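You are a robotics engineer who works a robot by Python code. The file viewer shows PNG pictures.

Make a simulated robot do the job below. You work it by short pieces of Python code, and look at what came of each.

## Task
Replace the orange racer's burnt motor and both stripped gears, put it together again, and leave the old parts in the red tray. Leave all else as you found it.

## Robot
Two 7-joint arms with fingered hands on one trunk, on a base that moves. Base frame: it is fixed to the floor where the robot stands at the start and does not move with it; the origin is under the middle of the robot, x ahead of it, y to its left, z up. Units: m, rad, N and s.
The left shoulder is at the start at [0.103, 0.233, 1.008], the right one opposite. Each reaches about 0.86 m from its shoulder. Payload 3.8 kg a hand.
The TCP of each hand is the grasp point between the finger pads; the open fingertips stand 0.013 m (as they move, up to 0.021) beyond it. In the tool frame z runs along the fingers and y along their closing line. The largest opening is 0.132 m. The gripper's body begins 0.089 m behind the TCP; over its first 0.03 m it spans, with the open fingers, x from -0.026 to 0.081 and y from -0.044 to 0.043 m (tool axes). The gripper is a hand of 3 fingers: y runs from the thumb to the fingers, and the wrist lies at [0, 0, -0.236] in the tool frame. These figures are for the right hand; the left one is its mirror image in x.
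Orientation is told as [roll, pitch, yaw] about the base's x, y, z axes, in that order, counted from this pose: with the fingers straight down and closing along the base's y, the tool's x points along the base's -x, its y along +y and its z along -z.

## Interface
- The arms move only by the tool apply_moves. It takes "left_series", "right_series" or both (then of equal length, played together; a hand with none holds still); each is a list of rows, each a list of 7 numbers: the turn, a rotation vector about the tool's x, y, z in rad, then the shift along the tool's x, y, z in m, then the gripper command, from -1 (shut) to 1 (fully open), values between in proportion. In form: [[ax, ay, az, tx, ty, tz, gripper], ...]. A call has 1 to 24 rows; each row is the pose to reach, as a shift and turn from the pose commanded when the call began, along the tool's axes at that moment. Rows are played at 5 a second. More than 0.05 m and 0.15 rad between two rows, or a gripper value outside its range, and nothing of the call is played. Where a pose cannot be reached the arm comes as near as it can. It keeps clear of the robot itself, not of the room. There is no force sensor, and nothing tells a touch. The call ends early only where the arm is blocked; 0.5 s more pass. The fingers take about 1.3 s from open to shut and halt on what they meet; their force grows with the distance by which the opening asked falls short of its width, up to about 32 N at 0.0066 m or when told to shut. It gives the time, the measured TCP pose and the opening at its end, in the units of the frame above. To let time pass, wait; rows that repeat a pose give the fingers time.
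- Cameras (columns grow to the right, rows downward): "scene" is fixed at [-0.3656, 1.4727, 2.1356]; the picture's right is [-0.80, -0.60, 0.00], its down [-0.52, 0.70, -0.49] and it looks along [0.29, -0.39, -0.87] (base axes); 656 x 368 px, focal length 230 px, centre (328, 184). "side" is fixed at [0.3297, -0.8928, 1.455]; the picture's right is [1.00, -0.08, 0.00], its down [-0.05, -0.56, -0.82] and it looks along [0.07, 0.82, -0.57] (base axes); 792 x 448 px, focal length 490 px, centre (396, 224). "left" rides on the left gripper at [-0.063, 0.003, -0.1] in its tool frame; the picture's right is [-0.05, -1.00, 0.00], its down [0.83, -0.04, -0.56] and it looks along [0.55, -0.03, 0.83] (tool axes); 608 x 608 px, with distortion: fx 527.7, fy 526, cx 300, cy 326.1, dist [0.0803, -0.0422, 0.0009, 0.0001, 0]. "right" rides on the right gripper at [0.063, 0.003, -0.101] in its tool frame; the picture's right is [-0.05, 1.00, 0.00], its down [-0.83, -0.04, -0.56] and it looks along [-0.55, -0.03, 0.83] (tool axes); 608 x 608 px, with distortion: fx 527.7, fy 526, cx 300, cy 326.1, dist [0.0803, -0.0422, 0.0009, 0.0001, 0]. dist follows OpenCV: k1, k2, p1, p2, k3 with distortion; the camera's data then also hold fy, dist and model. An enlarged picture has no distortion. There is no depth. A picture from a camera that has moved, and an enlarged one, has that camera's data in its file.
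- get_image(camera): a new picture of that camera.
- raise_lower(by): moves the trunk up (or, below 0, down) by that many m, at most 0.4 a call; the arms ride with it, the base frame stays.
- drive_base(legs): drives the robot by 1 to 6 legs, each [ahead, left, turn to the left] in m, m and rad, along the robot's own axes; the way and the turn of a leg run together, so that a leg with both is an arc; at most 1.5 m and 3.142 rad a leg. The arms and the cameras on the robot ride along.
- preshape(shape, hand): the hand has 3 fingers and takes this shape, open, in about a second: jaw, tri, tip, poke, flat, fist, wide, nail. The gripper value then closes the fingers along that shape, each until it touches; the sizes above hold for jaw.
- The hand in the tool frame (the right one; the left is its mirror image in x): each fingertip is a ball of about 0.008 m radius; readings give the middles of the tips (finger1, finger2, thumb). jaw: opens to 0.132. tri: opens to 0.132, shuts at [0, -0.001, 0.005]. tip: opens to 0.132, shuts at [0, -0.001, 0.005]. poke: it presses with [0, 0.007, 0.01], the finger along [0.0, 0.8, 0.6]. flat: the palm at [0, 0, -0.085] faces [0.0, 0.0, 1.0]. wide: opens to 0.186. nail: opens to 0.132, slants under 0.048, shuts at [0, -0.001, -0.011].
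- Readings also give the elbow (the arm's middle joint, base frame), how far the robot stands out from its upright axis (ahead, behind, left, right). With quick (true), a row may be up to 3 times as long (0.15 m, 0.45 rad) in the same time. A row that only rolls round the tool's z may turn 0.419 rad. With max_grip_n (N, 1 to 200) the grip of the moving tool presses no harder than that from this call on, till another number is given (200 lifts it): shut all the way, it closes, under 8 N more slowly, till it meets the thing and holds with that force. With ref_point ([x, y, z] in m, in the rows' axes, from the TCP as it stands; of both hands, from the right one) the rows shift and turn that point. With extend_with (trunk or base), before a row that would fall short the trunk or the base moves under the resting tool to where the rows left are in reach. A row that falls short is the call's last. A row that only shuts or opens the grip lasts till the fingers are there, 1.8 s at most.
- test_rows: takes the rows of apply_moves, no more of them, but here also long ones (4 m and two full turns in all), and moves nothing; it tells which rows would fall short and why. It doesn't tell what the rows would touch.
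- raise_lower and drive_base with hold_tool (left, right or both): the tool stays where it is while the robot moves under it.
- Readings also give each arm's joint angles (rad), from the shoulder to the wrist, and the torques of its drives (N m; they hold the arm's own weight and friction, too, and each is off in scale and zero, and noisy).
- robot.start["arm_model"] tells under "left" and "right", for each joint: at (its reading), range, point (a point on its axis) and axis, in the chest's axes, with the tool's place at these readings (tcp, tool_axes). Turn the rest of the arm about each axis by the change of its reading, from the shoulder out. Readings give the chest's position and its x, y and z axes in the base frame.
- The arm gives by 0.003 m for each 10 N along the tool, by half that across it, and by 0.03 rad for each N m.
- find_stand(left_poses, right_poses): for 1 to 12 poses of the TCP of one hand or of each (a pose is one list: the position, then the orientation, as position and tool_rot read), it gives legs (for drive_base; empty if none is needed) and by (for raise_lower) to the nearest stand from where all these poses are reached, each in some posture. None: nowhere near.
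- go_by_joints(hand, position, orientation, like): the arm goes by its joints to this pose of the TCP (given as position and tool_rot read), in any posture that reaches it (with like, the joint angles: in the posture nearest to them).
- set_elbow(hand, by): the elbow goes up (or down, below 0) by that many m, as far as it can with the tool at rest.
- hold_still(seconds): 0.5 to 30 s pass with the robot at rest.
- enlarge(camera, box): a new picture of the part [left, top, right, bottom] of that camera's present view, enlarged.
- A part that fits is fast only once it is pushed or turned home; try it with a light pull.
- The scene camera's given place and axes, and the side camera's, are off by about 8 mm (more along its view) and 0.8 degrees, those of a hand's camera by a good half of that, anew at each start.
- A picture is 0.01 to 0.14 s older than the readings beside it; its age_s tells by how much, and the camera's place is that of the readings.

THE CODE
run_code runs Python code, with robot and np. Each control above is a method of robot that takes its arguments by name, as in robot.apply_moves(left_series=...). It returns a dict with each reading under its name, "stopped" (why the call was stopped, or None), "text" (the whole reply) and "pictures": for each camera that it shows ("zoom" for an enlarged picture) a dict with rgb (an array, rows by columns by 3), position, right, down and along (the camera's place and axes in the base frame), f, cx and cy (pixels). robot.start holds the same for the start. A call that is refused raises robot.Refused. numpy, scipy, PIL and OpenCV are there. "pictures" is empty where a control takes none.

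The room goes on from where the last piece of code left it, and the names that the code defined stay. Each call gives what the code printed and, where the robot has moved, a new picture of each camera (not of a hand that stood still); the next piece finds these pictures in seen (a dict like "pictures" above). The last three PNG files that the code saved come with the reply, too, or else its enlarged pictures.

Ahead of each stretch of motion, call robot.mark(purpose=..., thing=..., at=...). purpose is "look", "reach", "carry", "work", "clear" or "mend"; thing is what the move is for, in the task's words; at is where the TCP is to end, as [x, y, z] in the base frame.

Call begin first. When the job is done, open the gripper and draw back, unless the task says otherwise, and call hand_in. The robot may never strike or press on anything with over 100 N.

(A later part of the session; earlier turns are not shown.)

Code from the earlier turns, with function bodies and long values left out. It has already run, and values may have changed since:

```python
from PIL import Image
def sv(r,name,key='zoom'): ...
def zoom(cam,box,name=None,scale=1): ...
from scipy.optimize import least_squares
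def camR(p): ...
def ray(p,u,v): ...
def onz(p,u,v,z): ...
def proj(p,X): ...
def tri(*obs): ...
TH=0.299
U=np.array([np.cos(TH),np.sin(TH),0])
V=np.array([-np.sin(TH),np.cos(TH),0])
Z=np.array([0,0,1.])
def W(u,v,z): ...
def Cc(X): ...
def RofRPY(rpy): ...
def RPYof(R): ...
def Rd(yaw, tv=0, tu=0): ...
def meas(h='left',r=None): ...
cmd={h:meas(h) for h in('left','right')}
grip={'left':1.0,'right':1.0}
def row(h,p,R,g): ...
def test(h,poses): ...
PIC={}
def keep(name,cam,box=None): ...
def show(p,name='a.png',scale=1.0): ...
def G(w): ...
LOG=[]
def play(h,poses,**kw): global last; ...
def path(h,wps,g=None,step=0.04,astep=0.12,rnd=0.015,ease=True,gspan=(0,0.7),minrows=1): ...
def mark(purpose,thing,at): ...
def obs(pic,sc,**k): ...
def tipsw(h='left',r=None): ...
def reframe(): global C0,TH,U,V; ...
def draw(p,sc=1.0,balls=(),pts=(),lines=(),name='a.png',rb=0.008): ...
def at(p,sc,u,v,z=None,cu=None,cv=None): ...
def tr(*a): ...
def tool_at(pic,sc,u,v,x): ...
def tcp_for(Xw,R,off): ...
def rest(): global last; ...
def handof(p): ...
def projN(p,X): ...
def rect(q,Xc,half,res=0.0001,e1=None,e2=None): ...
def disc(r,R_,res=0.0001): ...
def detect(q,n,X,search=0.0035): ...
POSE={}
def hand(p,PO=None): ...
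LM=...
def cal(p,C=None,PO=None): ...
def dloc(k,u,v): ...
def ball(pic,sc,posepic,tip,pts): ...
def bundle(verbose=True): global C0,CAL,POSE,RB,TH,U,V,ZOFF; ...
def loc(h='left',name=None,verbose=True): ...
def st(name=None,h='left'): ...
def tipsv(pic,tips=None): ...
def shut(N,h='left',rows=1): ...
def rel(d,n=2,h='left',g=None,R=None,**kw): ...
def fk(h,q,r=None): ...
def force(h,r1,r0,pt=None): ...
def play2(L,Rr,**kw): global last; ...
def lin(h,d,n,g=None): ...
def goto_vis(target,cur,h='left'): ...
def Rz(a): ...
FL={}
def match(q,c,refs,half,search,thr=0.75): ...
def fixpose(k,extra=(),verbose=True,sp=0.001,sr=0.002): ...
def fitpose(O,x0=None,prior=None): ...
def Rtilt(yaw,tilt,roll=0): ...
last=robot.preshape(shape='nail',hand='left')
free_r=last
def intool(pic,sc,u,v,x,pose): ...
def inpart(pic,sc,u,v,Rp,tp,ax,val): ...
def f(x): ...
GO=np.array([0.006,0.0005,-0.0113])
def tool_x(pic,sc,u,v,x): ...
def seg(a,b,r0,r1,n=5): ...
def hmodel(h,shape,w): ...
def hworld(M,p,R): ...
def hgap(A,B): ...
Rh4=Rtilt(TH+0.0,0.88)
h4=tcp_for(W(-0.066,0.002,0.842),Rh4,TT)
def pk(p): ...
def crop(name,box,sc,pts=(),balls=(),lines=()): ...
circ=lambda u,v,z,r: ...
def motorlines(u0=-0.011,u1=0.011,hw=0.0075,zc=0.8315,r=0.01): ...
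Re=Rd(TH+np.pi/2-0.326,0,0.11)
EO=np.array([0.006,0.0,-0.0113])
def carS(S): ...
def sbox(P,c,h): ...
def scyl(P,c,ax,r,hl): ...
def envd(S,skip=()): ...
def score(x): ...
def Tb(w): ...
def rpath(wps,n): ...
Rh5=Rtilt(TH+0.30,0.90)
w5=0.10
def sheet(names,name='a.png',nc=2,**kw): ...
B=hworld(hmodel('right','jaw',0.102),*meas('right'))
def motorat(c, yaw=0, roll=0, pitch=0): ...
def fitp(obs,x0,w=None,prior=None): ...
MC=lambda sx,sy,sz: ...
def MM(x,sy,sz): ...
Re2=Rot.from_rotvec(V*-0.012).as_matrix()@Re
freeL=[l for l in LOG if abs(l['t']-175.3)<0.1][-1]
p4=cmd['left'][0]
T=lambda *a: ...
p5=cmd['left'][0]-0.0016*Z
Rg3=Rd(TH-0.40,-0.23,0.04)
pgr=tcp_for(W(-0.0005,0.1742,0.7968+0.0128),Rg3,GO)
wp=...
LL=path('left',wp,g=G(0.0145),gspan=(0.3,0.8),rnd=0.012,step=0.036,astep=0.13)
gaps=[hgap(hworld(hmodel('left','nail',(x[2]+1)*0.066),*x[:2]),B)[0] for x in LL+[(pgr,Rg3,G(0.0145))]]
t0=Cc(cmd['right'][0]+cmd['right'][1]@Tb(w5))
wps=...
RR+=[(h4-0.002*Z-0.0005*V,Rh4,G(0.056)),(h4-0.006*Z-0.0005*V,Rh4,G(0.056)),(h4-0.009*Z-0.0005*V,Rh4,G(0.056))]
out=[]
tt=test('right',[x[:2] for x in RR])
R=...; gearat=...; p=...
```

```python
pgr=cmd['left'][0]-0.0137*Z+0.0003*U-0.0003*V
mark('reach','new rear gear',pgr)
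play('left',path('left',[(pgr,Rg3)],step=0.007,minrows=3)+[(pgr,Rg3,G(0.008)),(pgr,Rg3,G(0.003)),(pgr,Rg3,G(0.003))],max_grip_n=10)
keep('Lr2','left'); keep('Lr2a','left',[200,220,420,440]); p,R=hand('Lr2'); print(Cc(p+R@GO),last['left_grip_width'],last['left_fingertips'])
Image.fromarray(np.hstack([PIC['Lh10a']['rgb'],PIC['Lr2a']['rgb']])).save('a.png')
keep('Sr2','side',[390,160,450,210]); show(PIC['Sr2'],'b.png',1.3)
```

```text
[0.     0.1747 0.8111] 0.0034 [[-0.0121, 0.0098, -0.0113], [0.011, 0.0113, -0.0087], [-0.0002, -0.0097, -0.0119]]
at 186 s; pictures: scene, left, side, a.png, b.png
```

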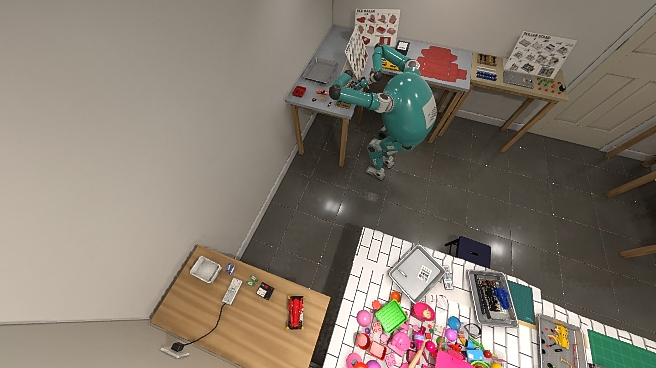

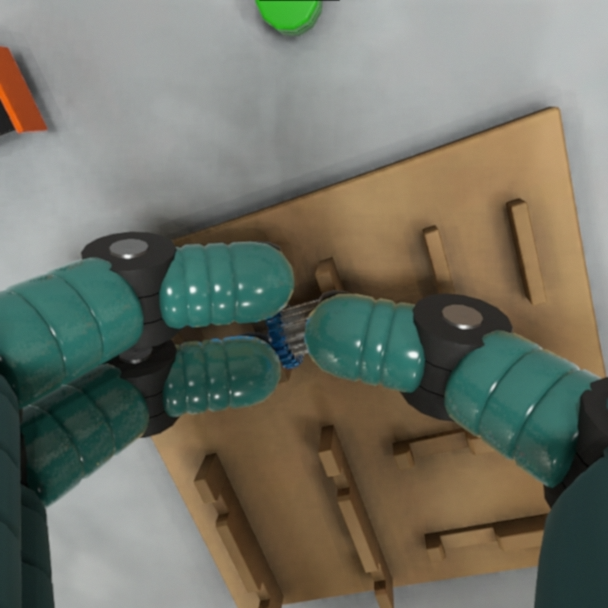

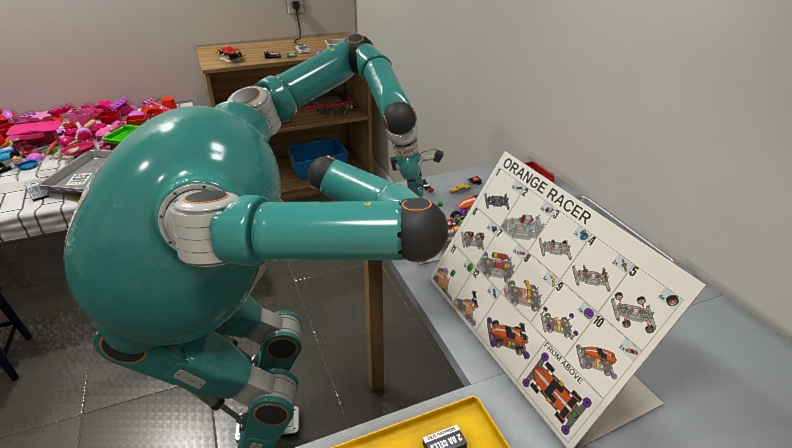

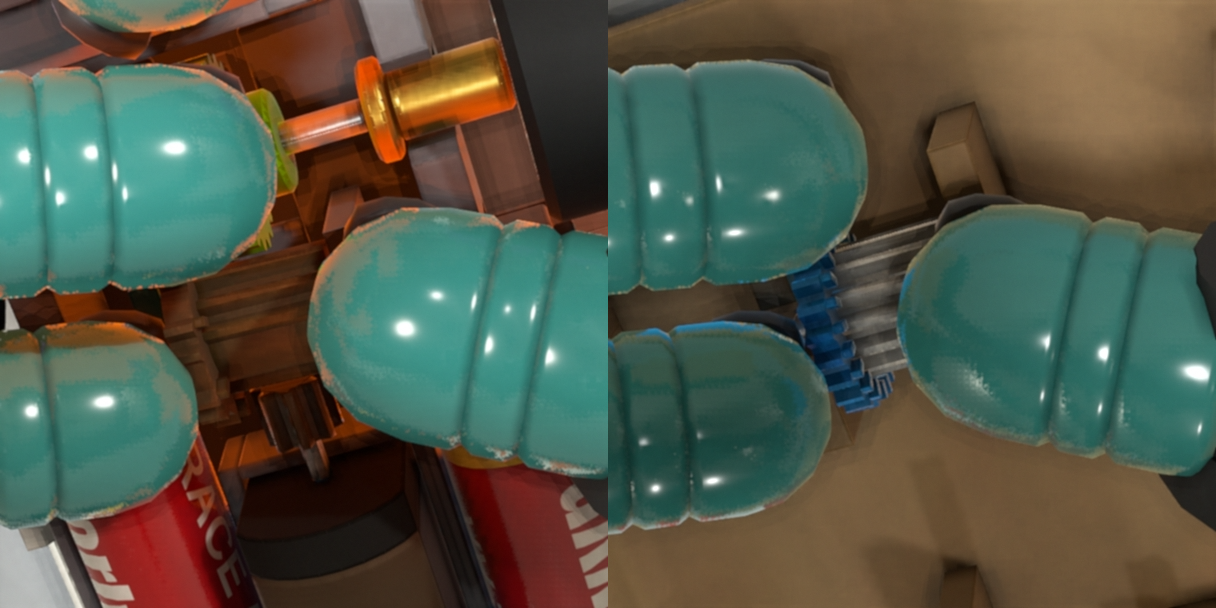

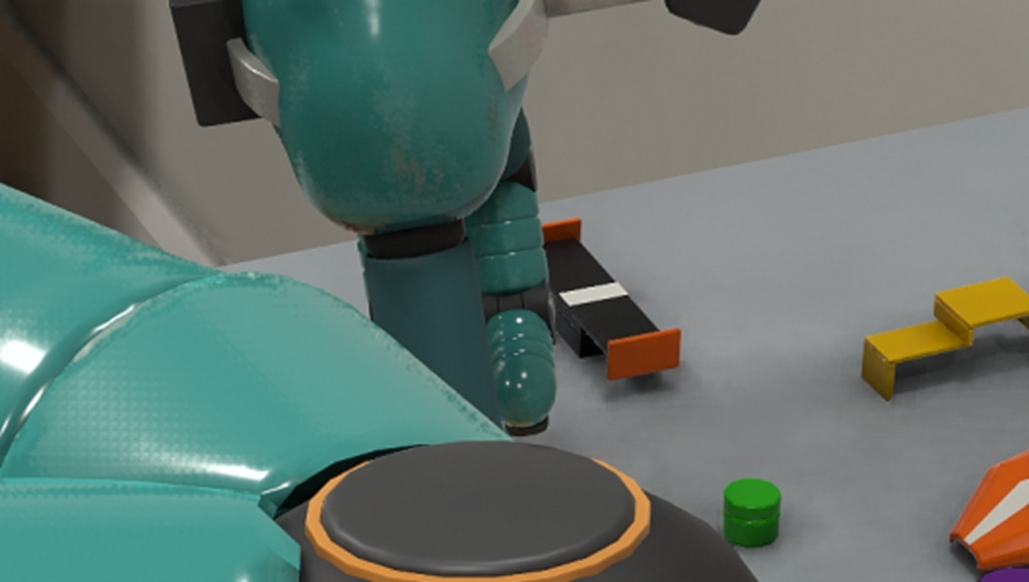

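```python
show(PIC['Lr2'],'a.png',2); show(PIC['Lq1'],'b.png',2); show(PIC['prk'],'c.png',2)
```

```text
at 186 s; pictures: a.png, b.png, c.png
```

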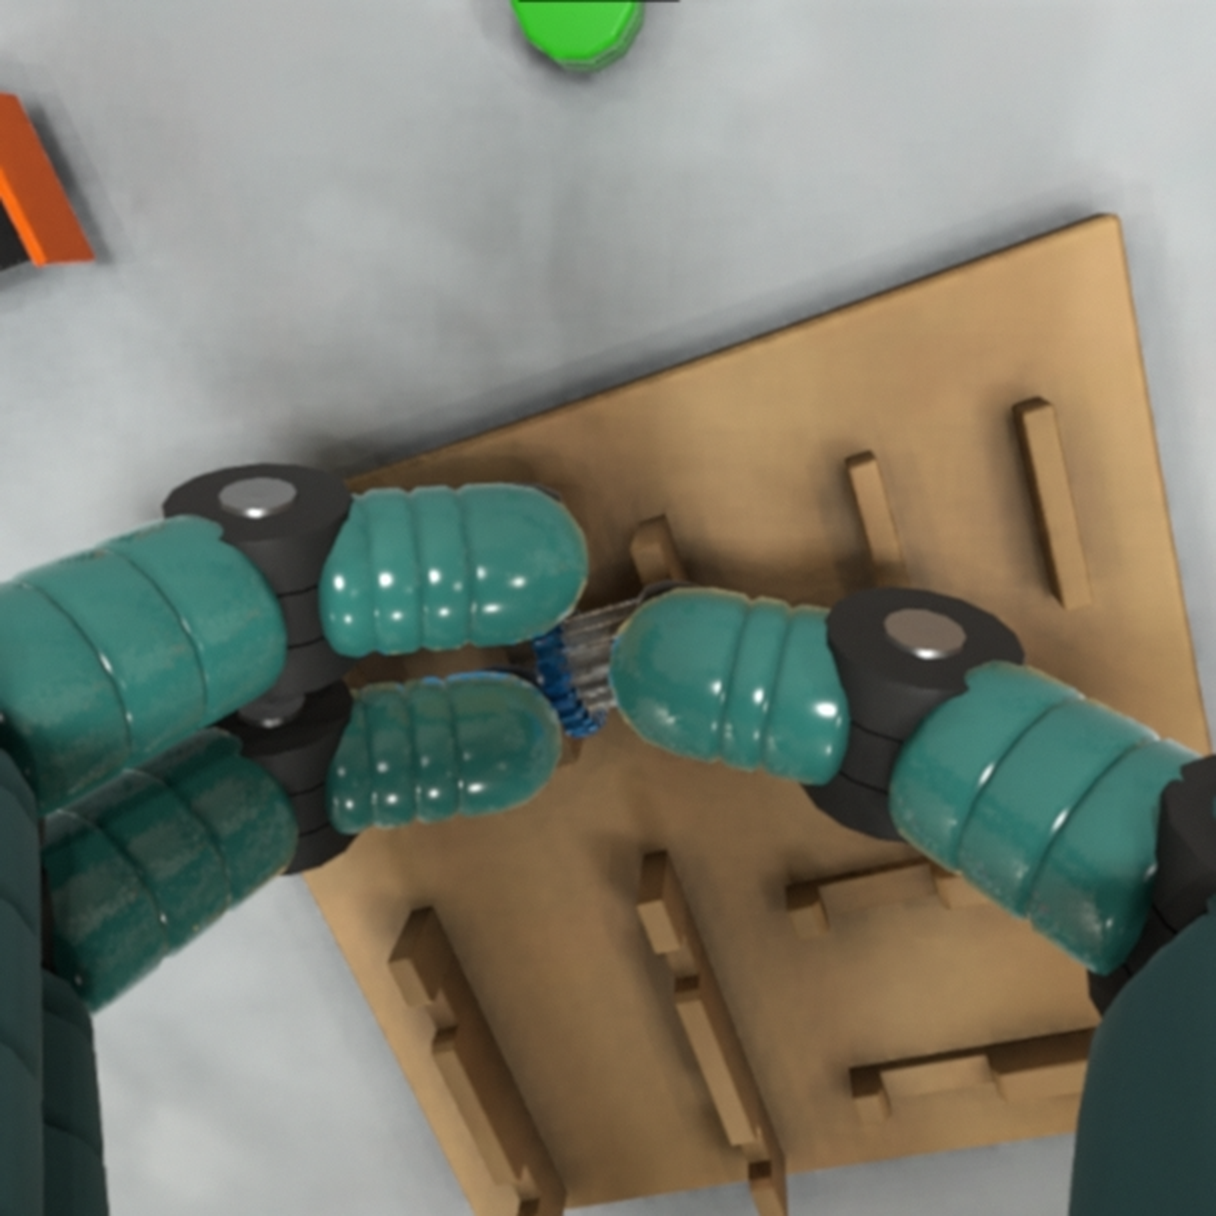

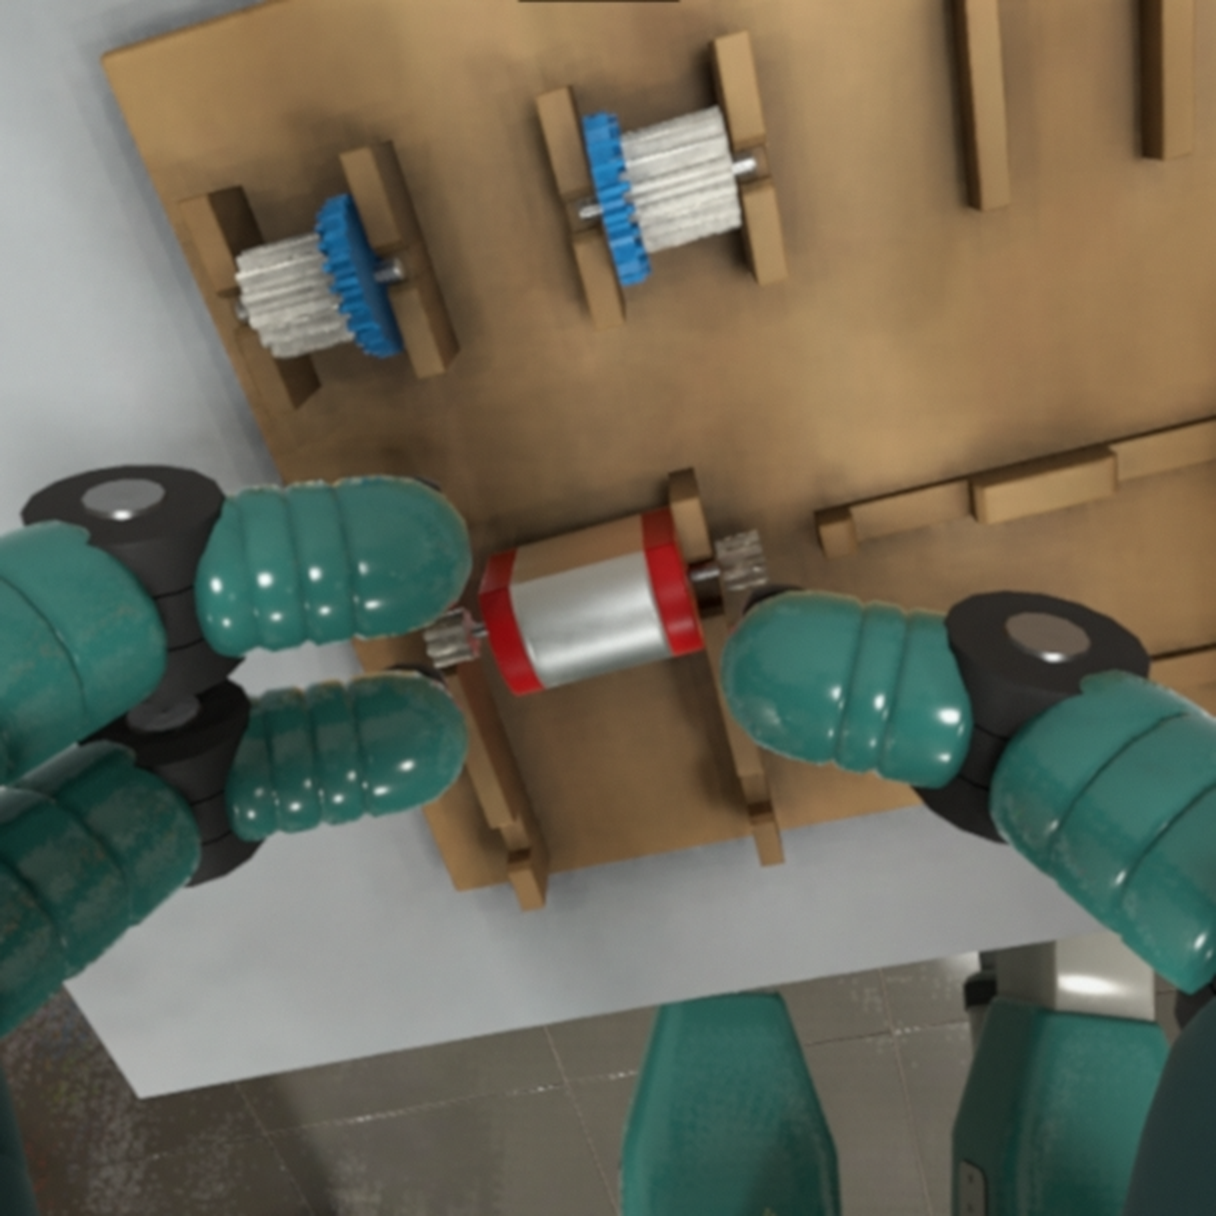

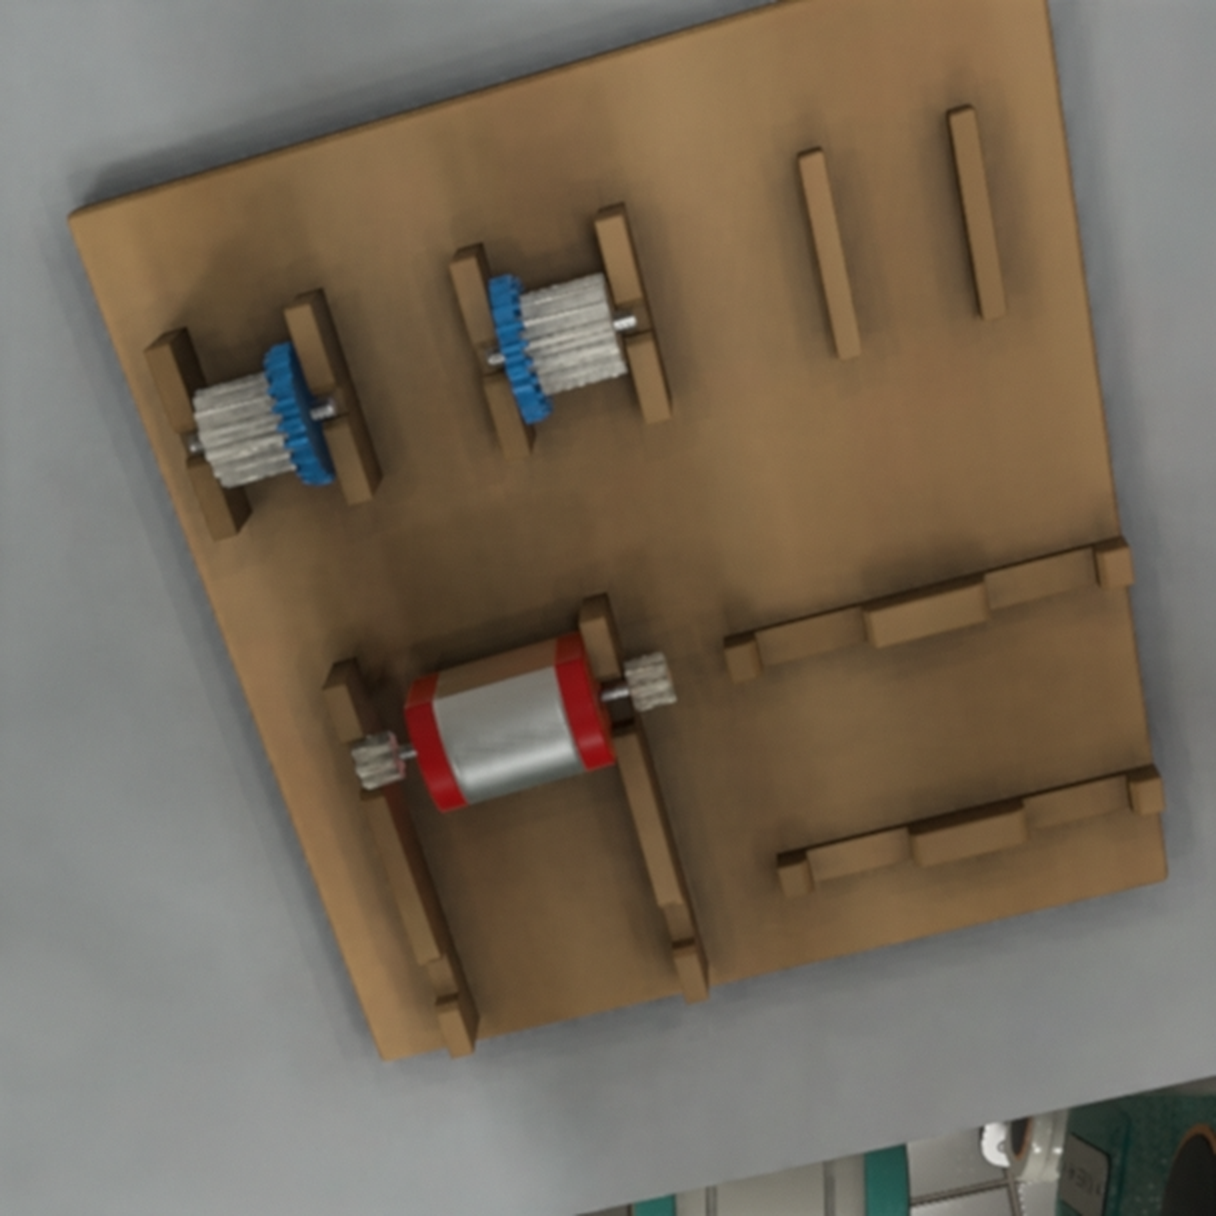

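```python
show(PIC['Lr1'],'a.png',2); show(PIC['Lk5r'],'b.png',2); show(PIC['Lw7r'],'c.png',2)
```

```text
at 186 s; pictures: a.png, b.png, c.png
```

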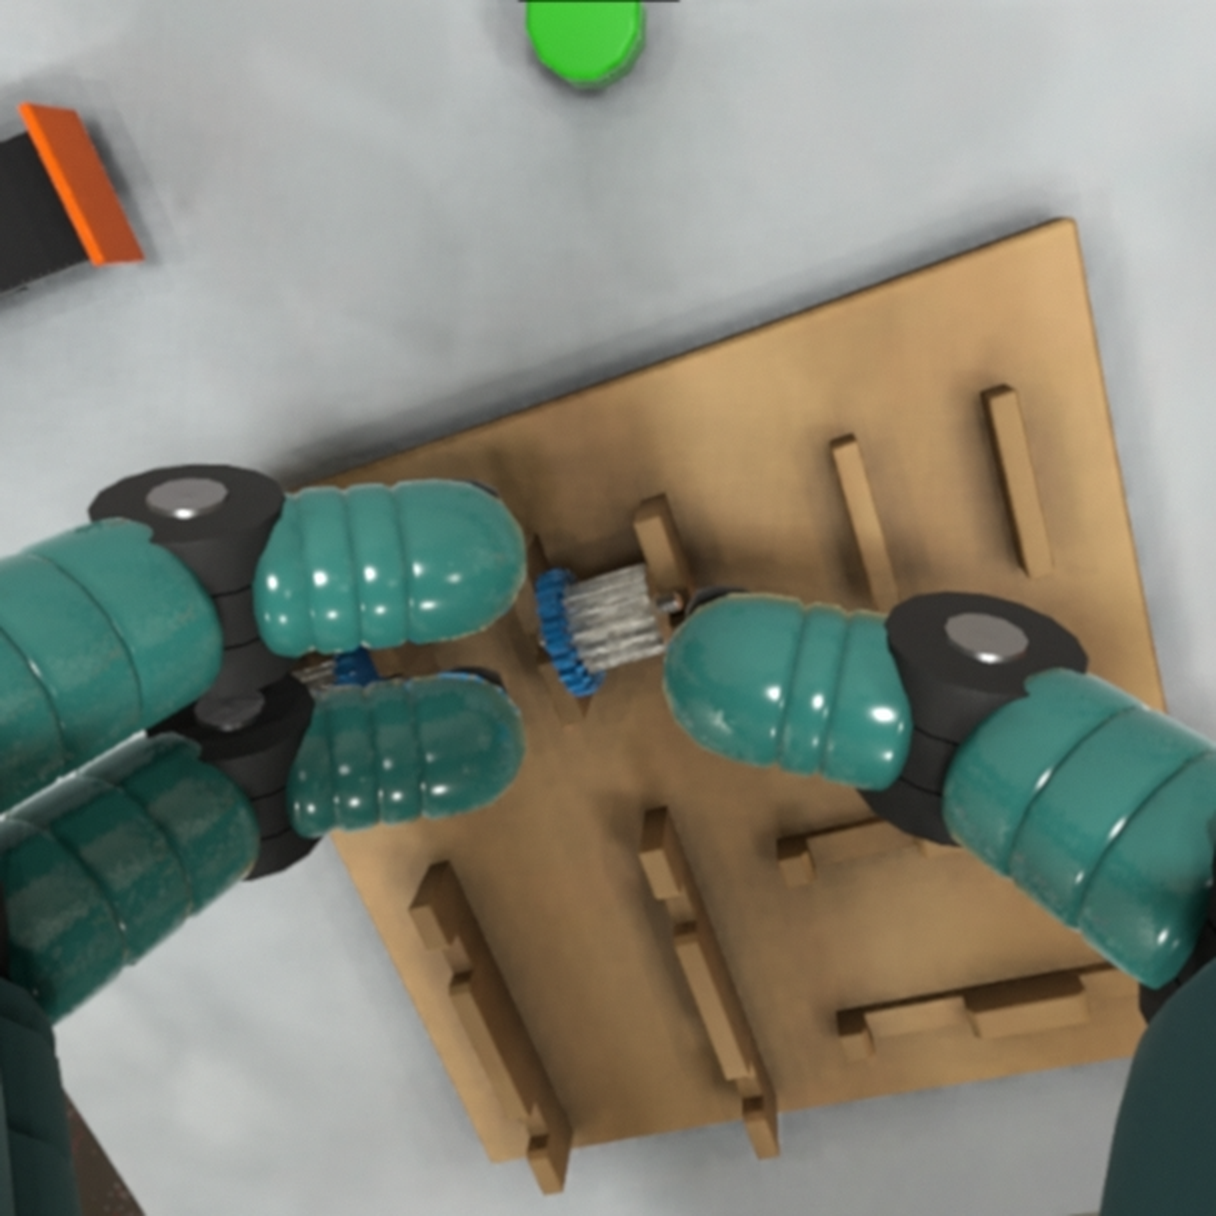

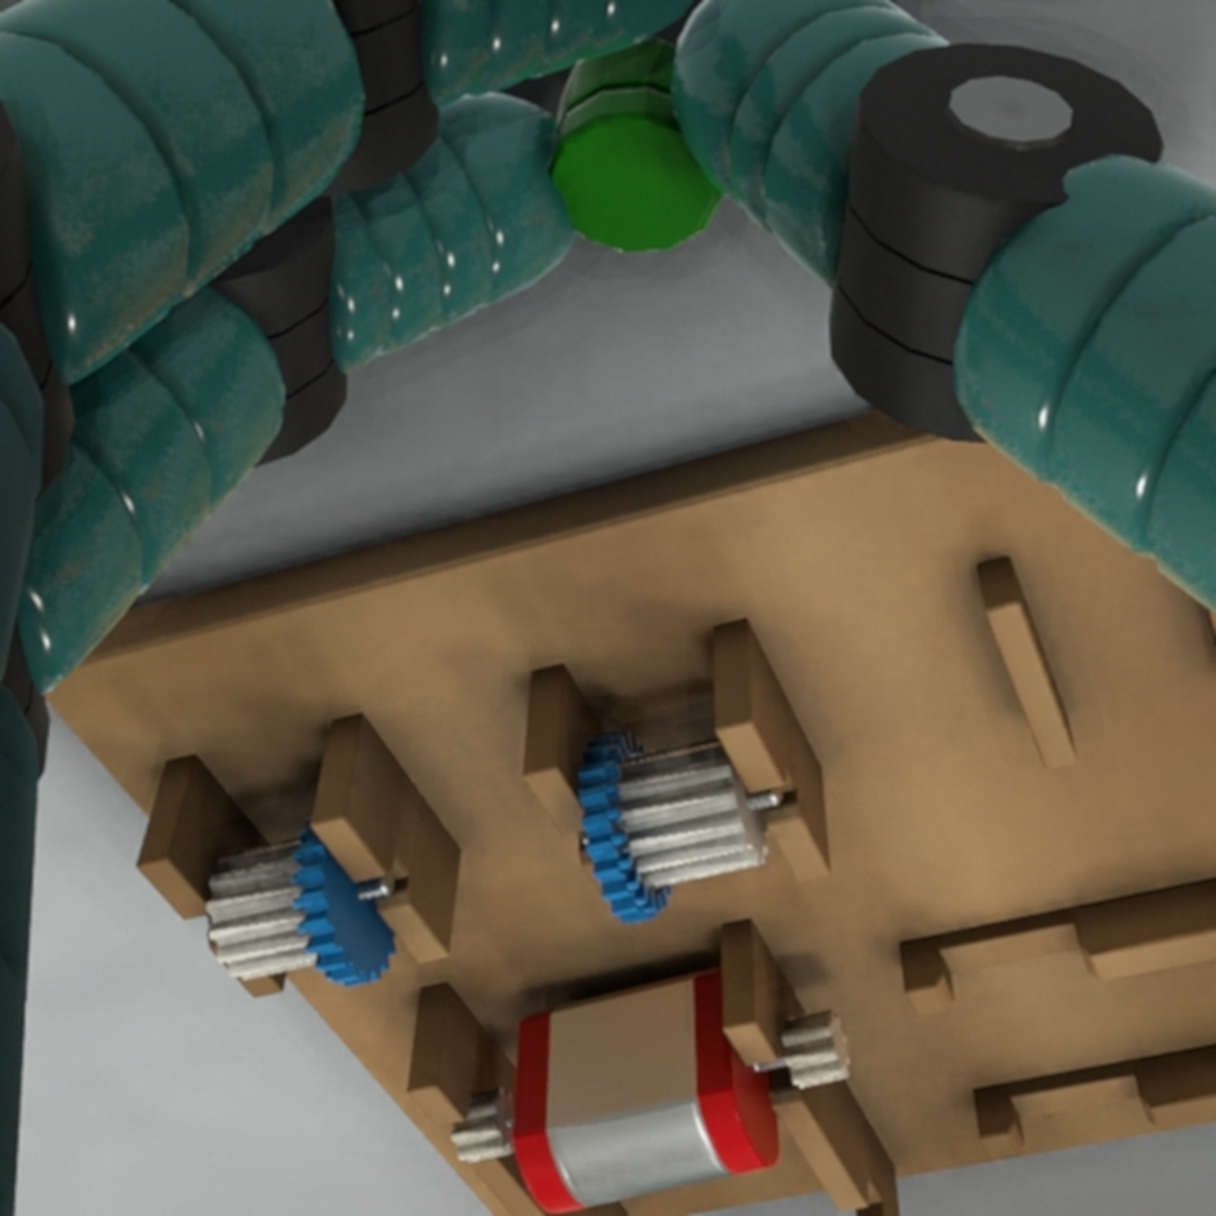

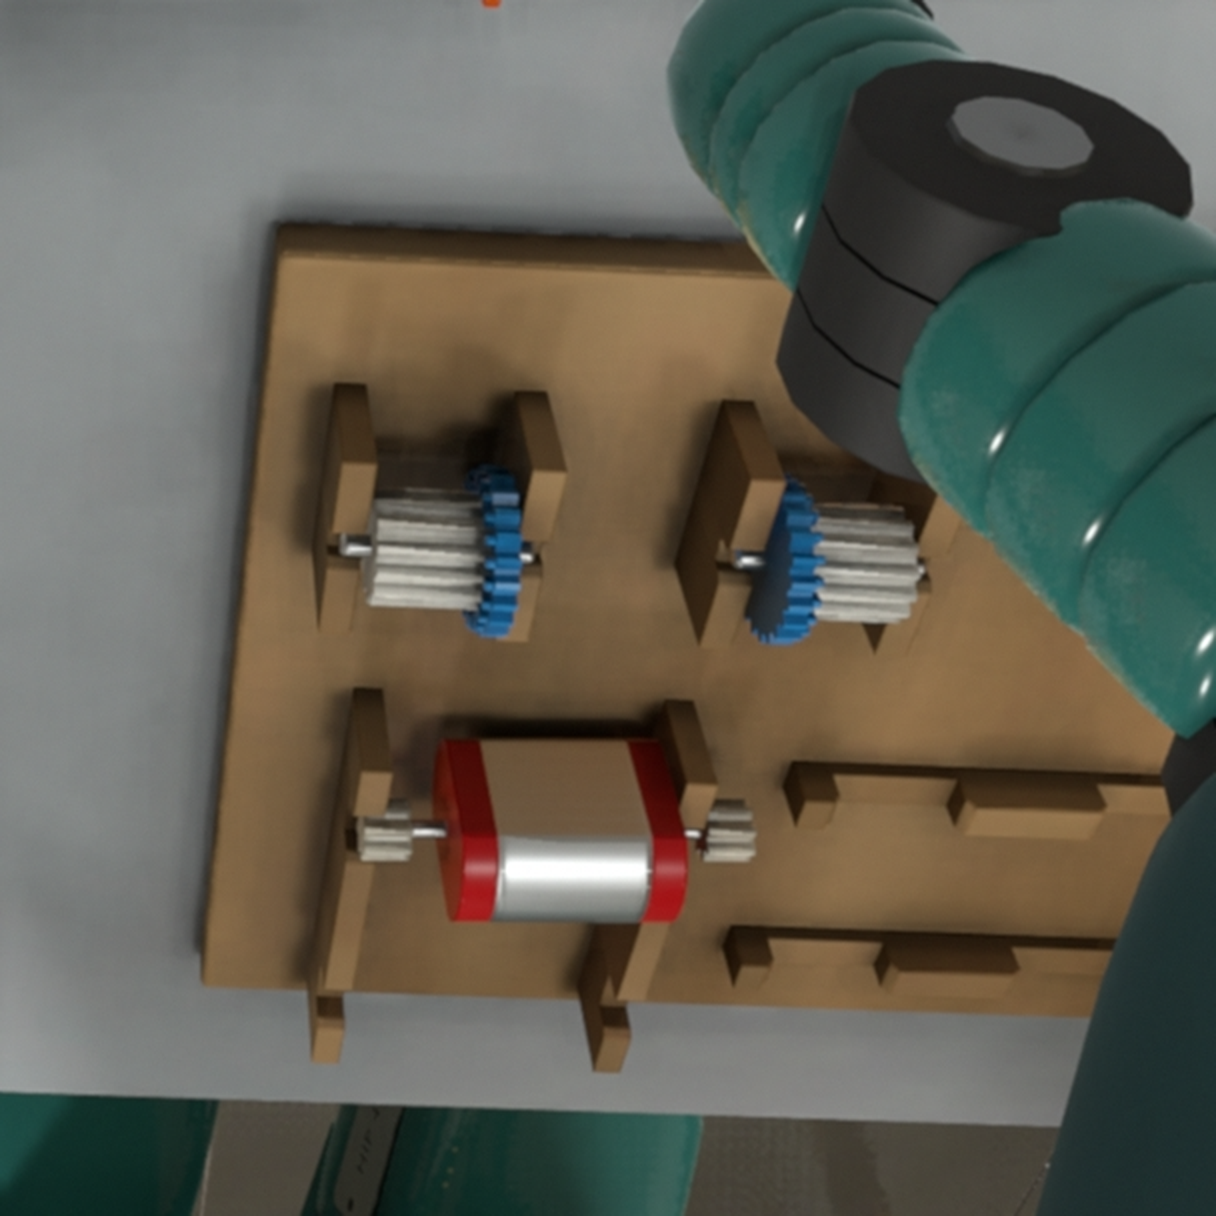

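```python
RK={'a':dict(Lr2=(433,907),Lr1=(447,862),prk=(356,659),Lk5r=(447,984),Lw7r=(383,689)),
'b':dict(Lr2=(667,851),Lr1=(666,807),Lq1=(694,468),prk=(607,594),Lk5r=(750,920),Lw7r=(693,701)),
'c':dict(Lr2=(639,907),Lr1=(640,856),Lq1=(670,507),prk=(581,620),Lk5r=(725,1027),Lw7r=(684,783)),
'd':dict(Lr2=(389,963),Lr1=(412,910),prk=(325,690),Lk5r=(411,1091),Lw7r=(360,771)),
'e':dict(Lr2=(666,516),Lr1=(666,495),prk=(625,203),Lk5r=(746,620)),
'f':dict(Lr2=(631,547),Lr1=(635,514),Lq1=(714,40),prk=(596,218),Lk5r=(719,729)),
'g':dict(Lr2=(846,458),Lr1=(830,441),prk=(798,153),Lk5r=(978,563)),
'h':dict(Lr2=(1014,404),Lr1=(982,392),prk=(947,110)),
'i':dict(Lr2=(1091,604),Lr1=(1052,573),Lq1=(1192,155),prk=(1004,317)),
'j':dict(Lr2=(787,886),Lr1=(777,840),Lq1=(815,512),prk=(724,639),Lk5r=(901,942),Lw7r=(792,762)),
'k':dict(Lr2=(850,1069),Lr1=(837,1012),prk=(778,856),Lk5r=(975,1090),Lw7r=(731,926)),
'l':dict(Lr1=(779,1155),Lq1=(784,863),prk=(708,999),Lw7r=(620,1071)),
'm':dict(Lr1=(544,1194),Lq1=(523,910),prk=(452,1057),Lw7r=(312,1061)),
'A':dict(Lq1=(102,60),prk=(68,217),Lw7r=(277,254)),
'sR-':dict(Lr1=(684,602),Lq1=(757,163),prk=(637,321),Lk5r=(781,798)),
'sR+':dict(Lq1=(580,213),prk=(487,361),Lw7r=(733,560)),
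'sF-':dict(Lq1=(403,268),prk=(336,408),Lk5r=(392,886),Lw7r=(535,555)),
'sF+':dict(prk=(188,448),Lw7r=(338,545),Lq1=(237,314)),
'n':dict(Lq1=(537,98),prk=(452,261),Lk5r=(527,771),Lw7r=(752,480)),
'o':dict(Lq1=(341,155),prk=(286,311),Lk5r=(311,824),Lw7r=(533,470)),
'p':dict(Lq1=(179,205),prk=(146,350),Lk5r=(139,864),Lw7r=(342,462))}
def bundle(RK,sc=2):
    pics=sorted({k for v in RK.values() for k in v}); names=list(RK)
    for k in pics: POSE.pop(pk(PIC[k]),None)
    X0=np.array([W(*tr(*[(k,sc,*uv) for k,uv in RK[n].items()])[0]) for n in names])
    D={(n,k):dloc(k,(uv[0]+.5)/sc-.5,(uv[1]+.5)/sc-.5) for n in names for k,uv in RK[n].items()}
    def res(x):
        Q={k:cal(k,None,{pk(PIC[k]):x[6*i:6*i+6]}) for i,k in enumerate(pics)}; RR_={k:camR(Q[k]) for k in pics}; X=X0+x[6*len(pics):].reshape(-1,3); r=[]
        for (n,k),d in D.items():
            c=RR_[k].T@(X[names.index(n)]-Q[k]['position']); r+=list((c[:2]-d[:2]/d[2]*c[2])/0.00015)
        return np.r_[r,x[:6*len(pics)]/np.tile([.002]*3+[.001]*3,len(pics))]
    s=least_squares(res,np.zeros(6*len(pics)+3*len(names)),x_scale=0.001,loss='soft_l1',f_scale=2)
    for i,k in enumerate(pics): POSE[pk(PIC[k])]=s.x[6*i:6*i+6]; print(k,s.x[6*i:6*i+6])
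    r=res(s.x)[:2*len(D)]; print('rms',r.std()*0.15,'max',np.abs(r).max()*0.15)
    return {n:Cc(X0[i]+s.x[6*len(pics)+3*i:][:3]) for i,n in enumerate(names)}
RKP=bundle(RK)
for n,X in RKP.items(): print(n,X)
for k in ('Lr1','Lr2'): p,R=hand(k); print(k,Cc(p+R@GO))
p,R=hand('Lq1'); print(Cc(p+R@EO))
gR=(RKP['sR-']+RKP['sR+'])/2; gF=(RKP['sF-']+RKP['sF+'])/2; print(gR,gF)
draw('Lr2a',1.5,lines=gearat(gR),name='a.png')
```

```text
Lk5r [ 0.0005  0.0004  0.      0.0007 -0.0002  0.0006]
Lq1 [ 0.     -0.0006 -0.0013  0.0013 -0.0005  0.0001]
Lr1 [ 0.0003  0.0013  0.0005 -0.0014  0.0003 -0.0006]
Lr2 [-0.0008  0.0002  0.0003 -0.0003  0.0003 -0.0001]
Lw7r [-0.0007 -0.0012  0.001  -0.0001  0.0003  0.    ]
prk [ 0.0014 -0.0006 -0.001  -0.0004 -0.0003 -0.0001]
rms 0.13101380652324024 max 0.8209471466862489
a [-0.0351  0.2146  0.7857]
b [-0.035   0.178   0.7858]
c [-0.0353  0.1815  0.7971]
d [-0.0353  0.2178  0.7971]
e [0.011  0.163  0.7857]
f [0.0115 0.1662 0.7976]
g [0.0111 0.1407 0.7859]
h [0.0113 0.122  0.7869]
i [-0.0126  0.1194  0.7918]
j [-0.0451  0.1637  0.7857]
k [-0.0783  0.1637  0.7857]
l [-0.0928  0.178   0.7975]
m [-0.0928  0.2179  0.7975]
A [0.0267 0.2318 0.7846]
sR- [-0.0007  0.1641  0.7969]
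sR+ [-0.0006  0.1837  0.7967]
sF- [-0.0011  0.204   0.7967]
sF+ [-0.0011  0.2241  0.7965]
n [0.0111 0.1846 0.7972]
o [0.0112 0.2063 0.7974]
p [0.011  0.2249 0.7971]
Lr1 [-0.      0.1742  0.824 ]
Lr2 [-0.0002  0.175   0.8113]
[-0.0455  0.1943  0.8237]
[-0.0007  0.1739  0.7968] [-0.0011  0.214   0.7966]
at 186 s; pictures: a.png
```

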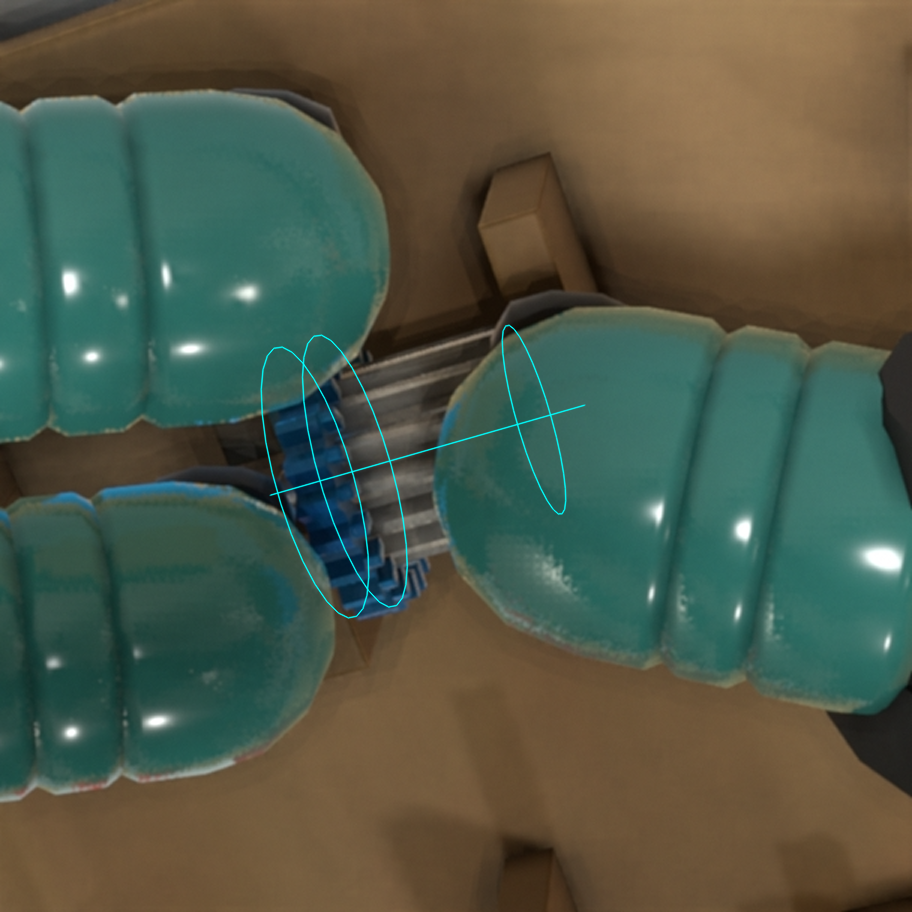

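```python
pgr2=pgr-0.0022*Z-0.0015*V
mark('mend','new rear gear',pgr2)
play('left',[(pgr,Rg3,G(0.012)),(pgr2,Rg3,G(0.012)),(pgr2,Rg3,G(0.008)),(pgr2,Rg3,G(0.003)),(pgr2,Rg3,G(0.003))],max_grip_n=10)
keep('Lr3','left'); keep('Lr3a','left',[200,220,420,440])
# rack landmarks by template
RFL={n:(tuple(RKP[n]),[k for k in RK[n] if k in('Lr1','Lr2','Lq1','Lk5r','Lw7r')],0.004) for n in 'abcdefghijk'}
def rackloc(k,verbose=True):
    global FL,LM
    f0,l0=FL,LM; FL,LM=RFL,{}
    try: fixpose(k,verbose=verbose)
    finally: FL,LM=f0,l0
    return hand(k)
p,R=rackloc('Lr3'); print(Cc(p+R@GO),last['left_grip_width'],last['left_fingertips'])
Image.fromarray(np.hstack([PIC['Lh10a']['rgb'],PIC['Lr3a']['rgb']])).save('a.png')
```

```text
marks ['a', 'b', 'c', 'd', 'e', 'f', 'g', 'h', 'i', 'j', 'k'] res [0.6 0.7 1.2] corr [-0.0001  0.0001 -0.0008 -0.0004  0.0015  0.0001]
[0.0003 0.1737 0.8089] 0.0066 [[-0.0127, 0.0123, -0.0109], [0.0122, 0.0132, -0.0114], [-0.0003, -0.01, -0.0126]]
at 188 s; pictures: scene, left, side, a.png
```

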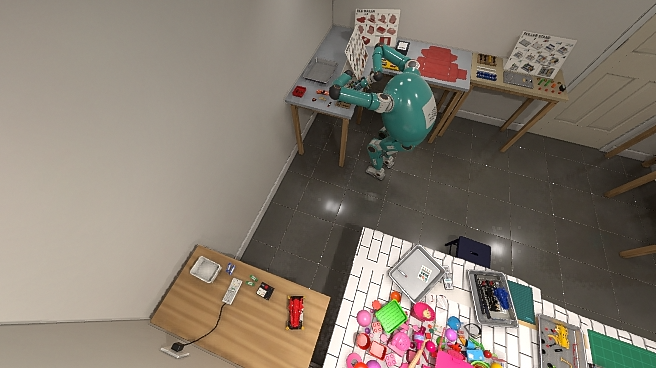

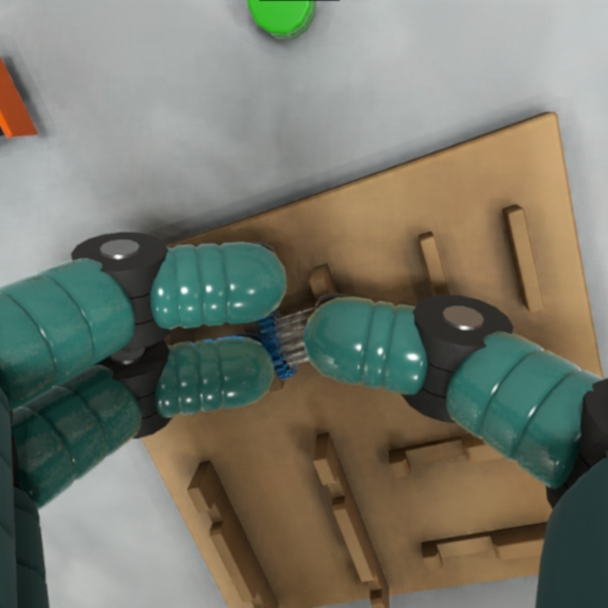

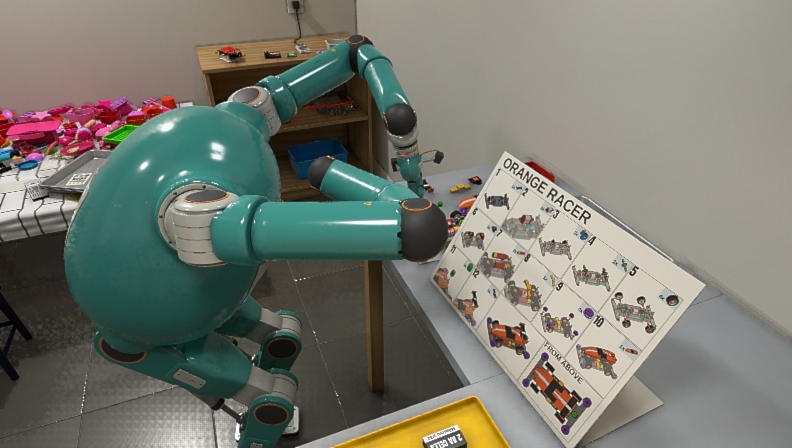

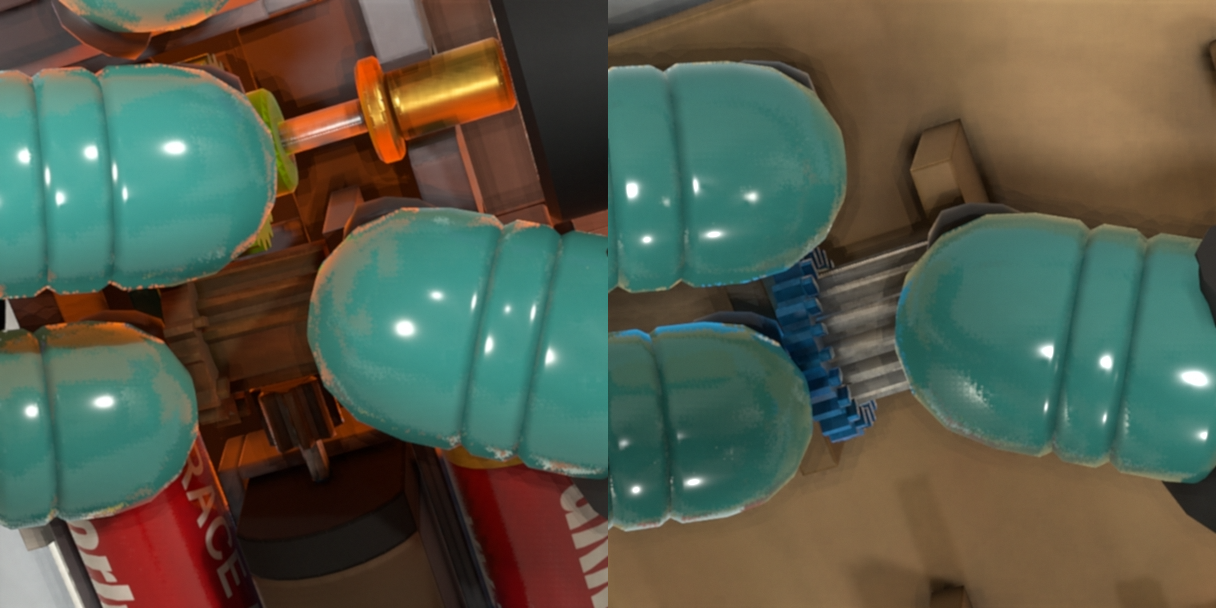

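```python
keep('Lr3b','left',[250,280,360,390])
p,R=hand('Lr3'); tips=[p+R@np.array(t) for t in last['left_fingertips']]; print([Cc(t) for t in tips])
draw('Lr3b',1.5,lines=gearat(gR+np.array([0,-0.0008,0])),balls=tips,name='a.png')
keep('Sr3','side',[400,180,440,210]); show(PIC['Sr3'],'b.png',1.3)
r_=rest(); print(last['left_fingertips'],last['left_grip_width'],force('left',last,[l for l in LOG if 183<l['t']<185][-1]))
```

```text
[array([0.0217, 0.1771, 0.8136]), array([-0.0004,  0.1878,  0.8094]), array([0.0017, 0.1615, 0.8101])]
[[-0.0117, 0.0077, -0.0132], [0.0122, 0.0119, -0.0112], [-0.0008, -0.0076, -0.0146]] 0.0056 [-0.8 -3.8 -1. ]
at 189 s; pictures: scene, side, a.png, b.png
```

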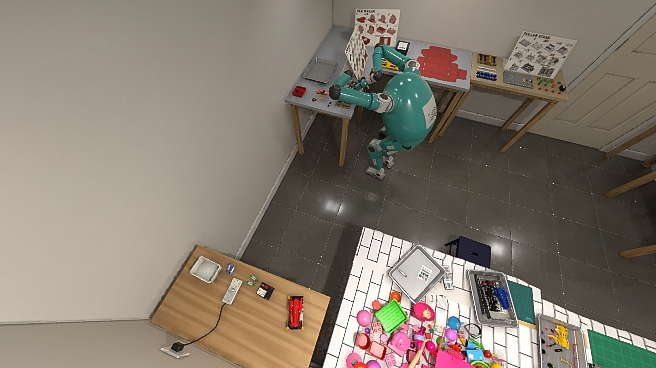

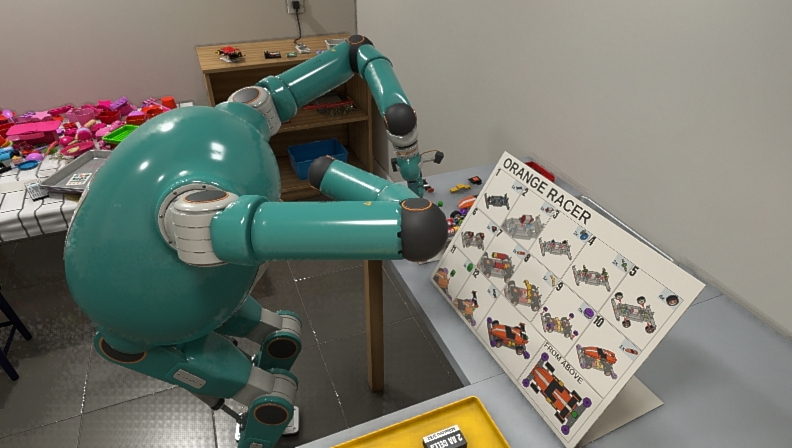

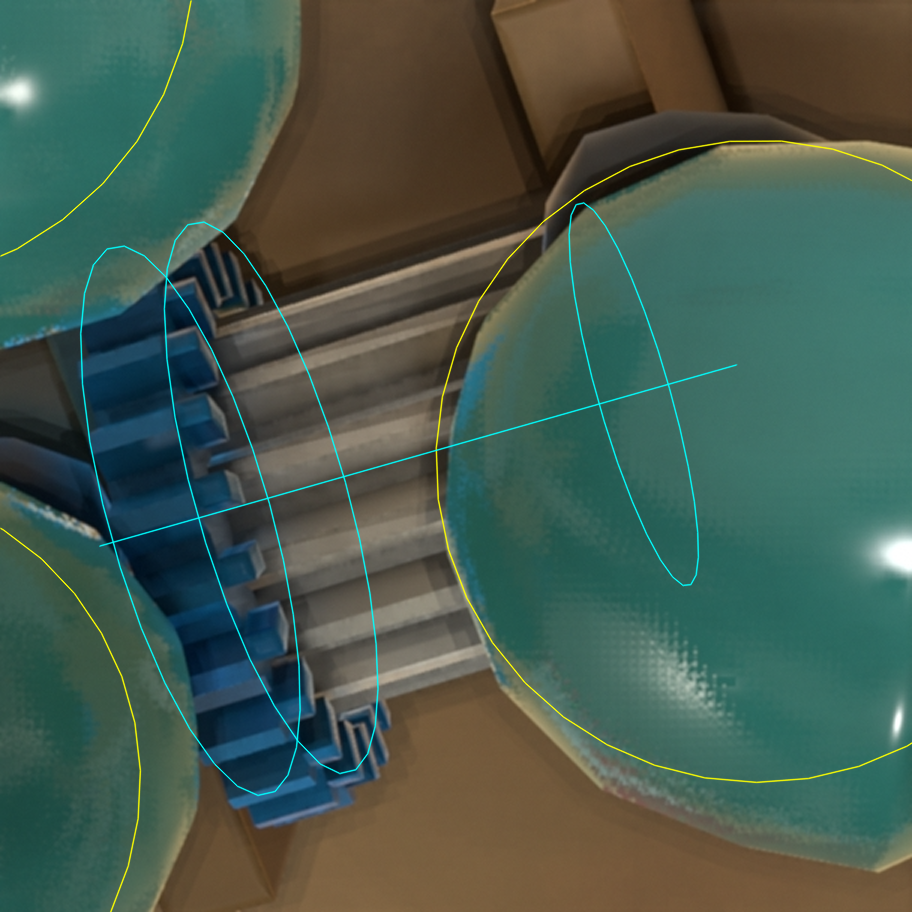

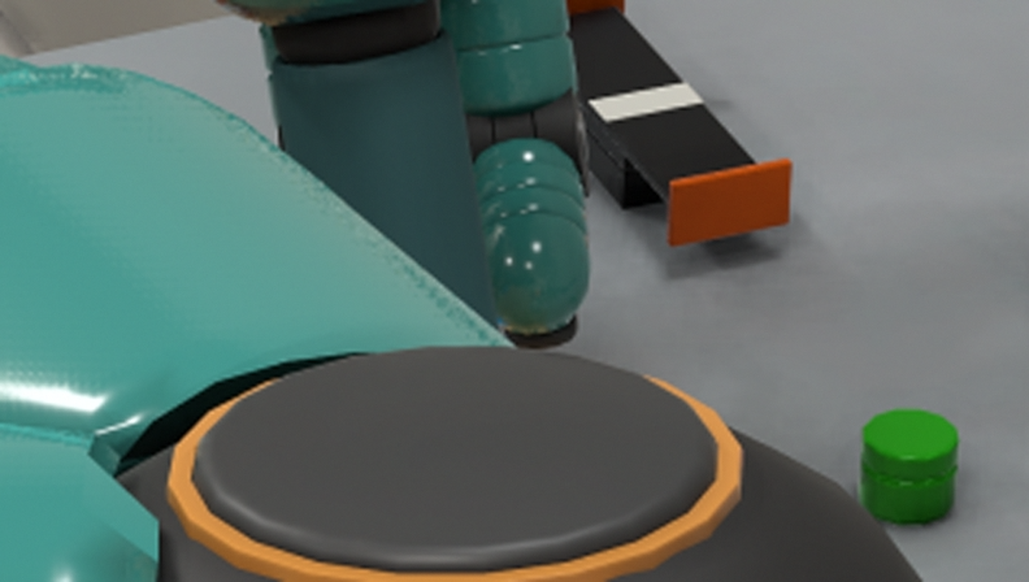

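```python
pgr3=pgr2-0.0013*Z-0.0017*U
mark('mend','new rear gear',pgr3)
play('left',[(pgr2,Rg3,G(0.013)),(pgr3,Rg3,G(0.013))])
keep('Lr4','left'); p,R=rackloc('Lr4'); print(Cc(p+R@GO),last['left_grip_width'],last['left_fingertips'],force('left',last,[l for l in LOG if 183<l['t']<185][-1]))
keep('Lr4b','left',[240,270,370,400]); tips=[p+R@np.array(t) for t in last['left_fingertips']]; print([Cc(t) for t in tips])
draw('Lr4b',1.5,lines=gearat(gR),balls=tips,name='a.png')
```

```text
marks ['a', 'b', 'c', 'd', 'e', 'g', 'h', 'j', 'k'] res [0.6 0.8 0.8] corr [ 0.0006 -0.0001  0.0003 -0.0003 -0.0001  0.0006]
[-0.0015  0.1728  0.807 ] 0.0122 [[-0.0122, 0.014, -0.0113], [0.0121, 0.0151, -0.0105], [-0.0003, -0.0162, -0.0119]] [-1.   0.   2.6]
[array([0.02  , 0.1779, 0.8121]), array([-0.0012,  0.1886,  0.8068]), array([-0.0023,  0.1549,  0.8067])]
at 190 s; pictures: scene, left, side, a.png
```

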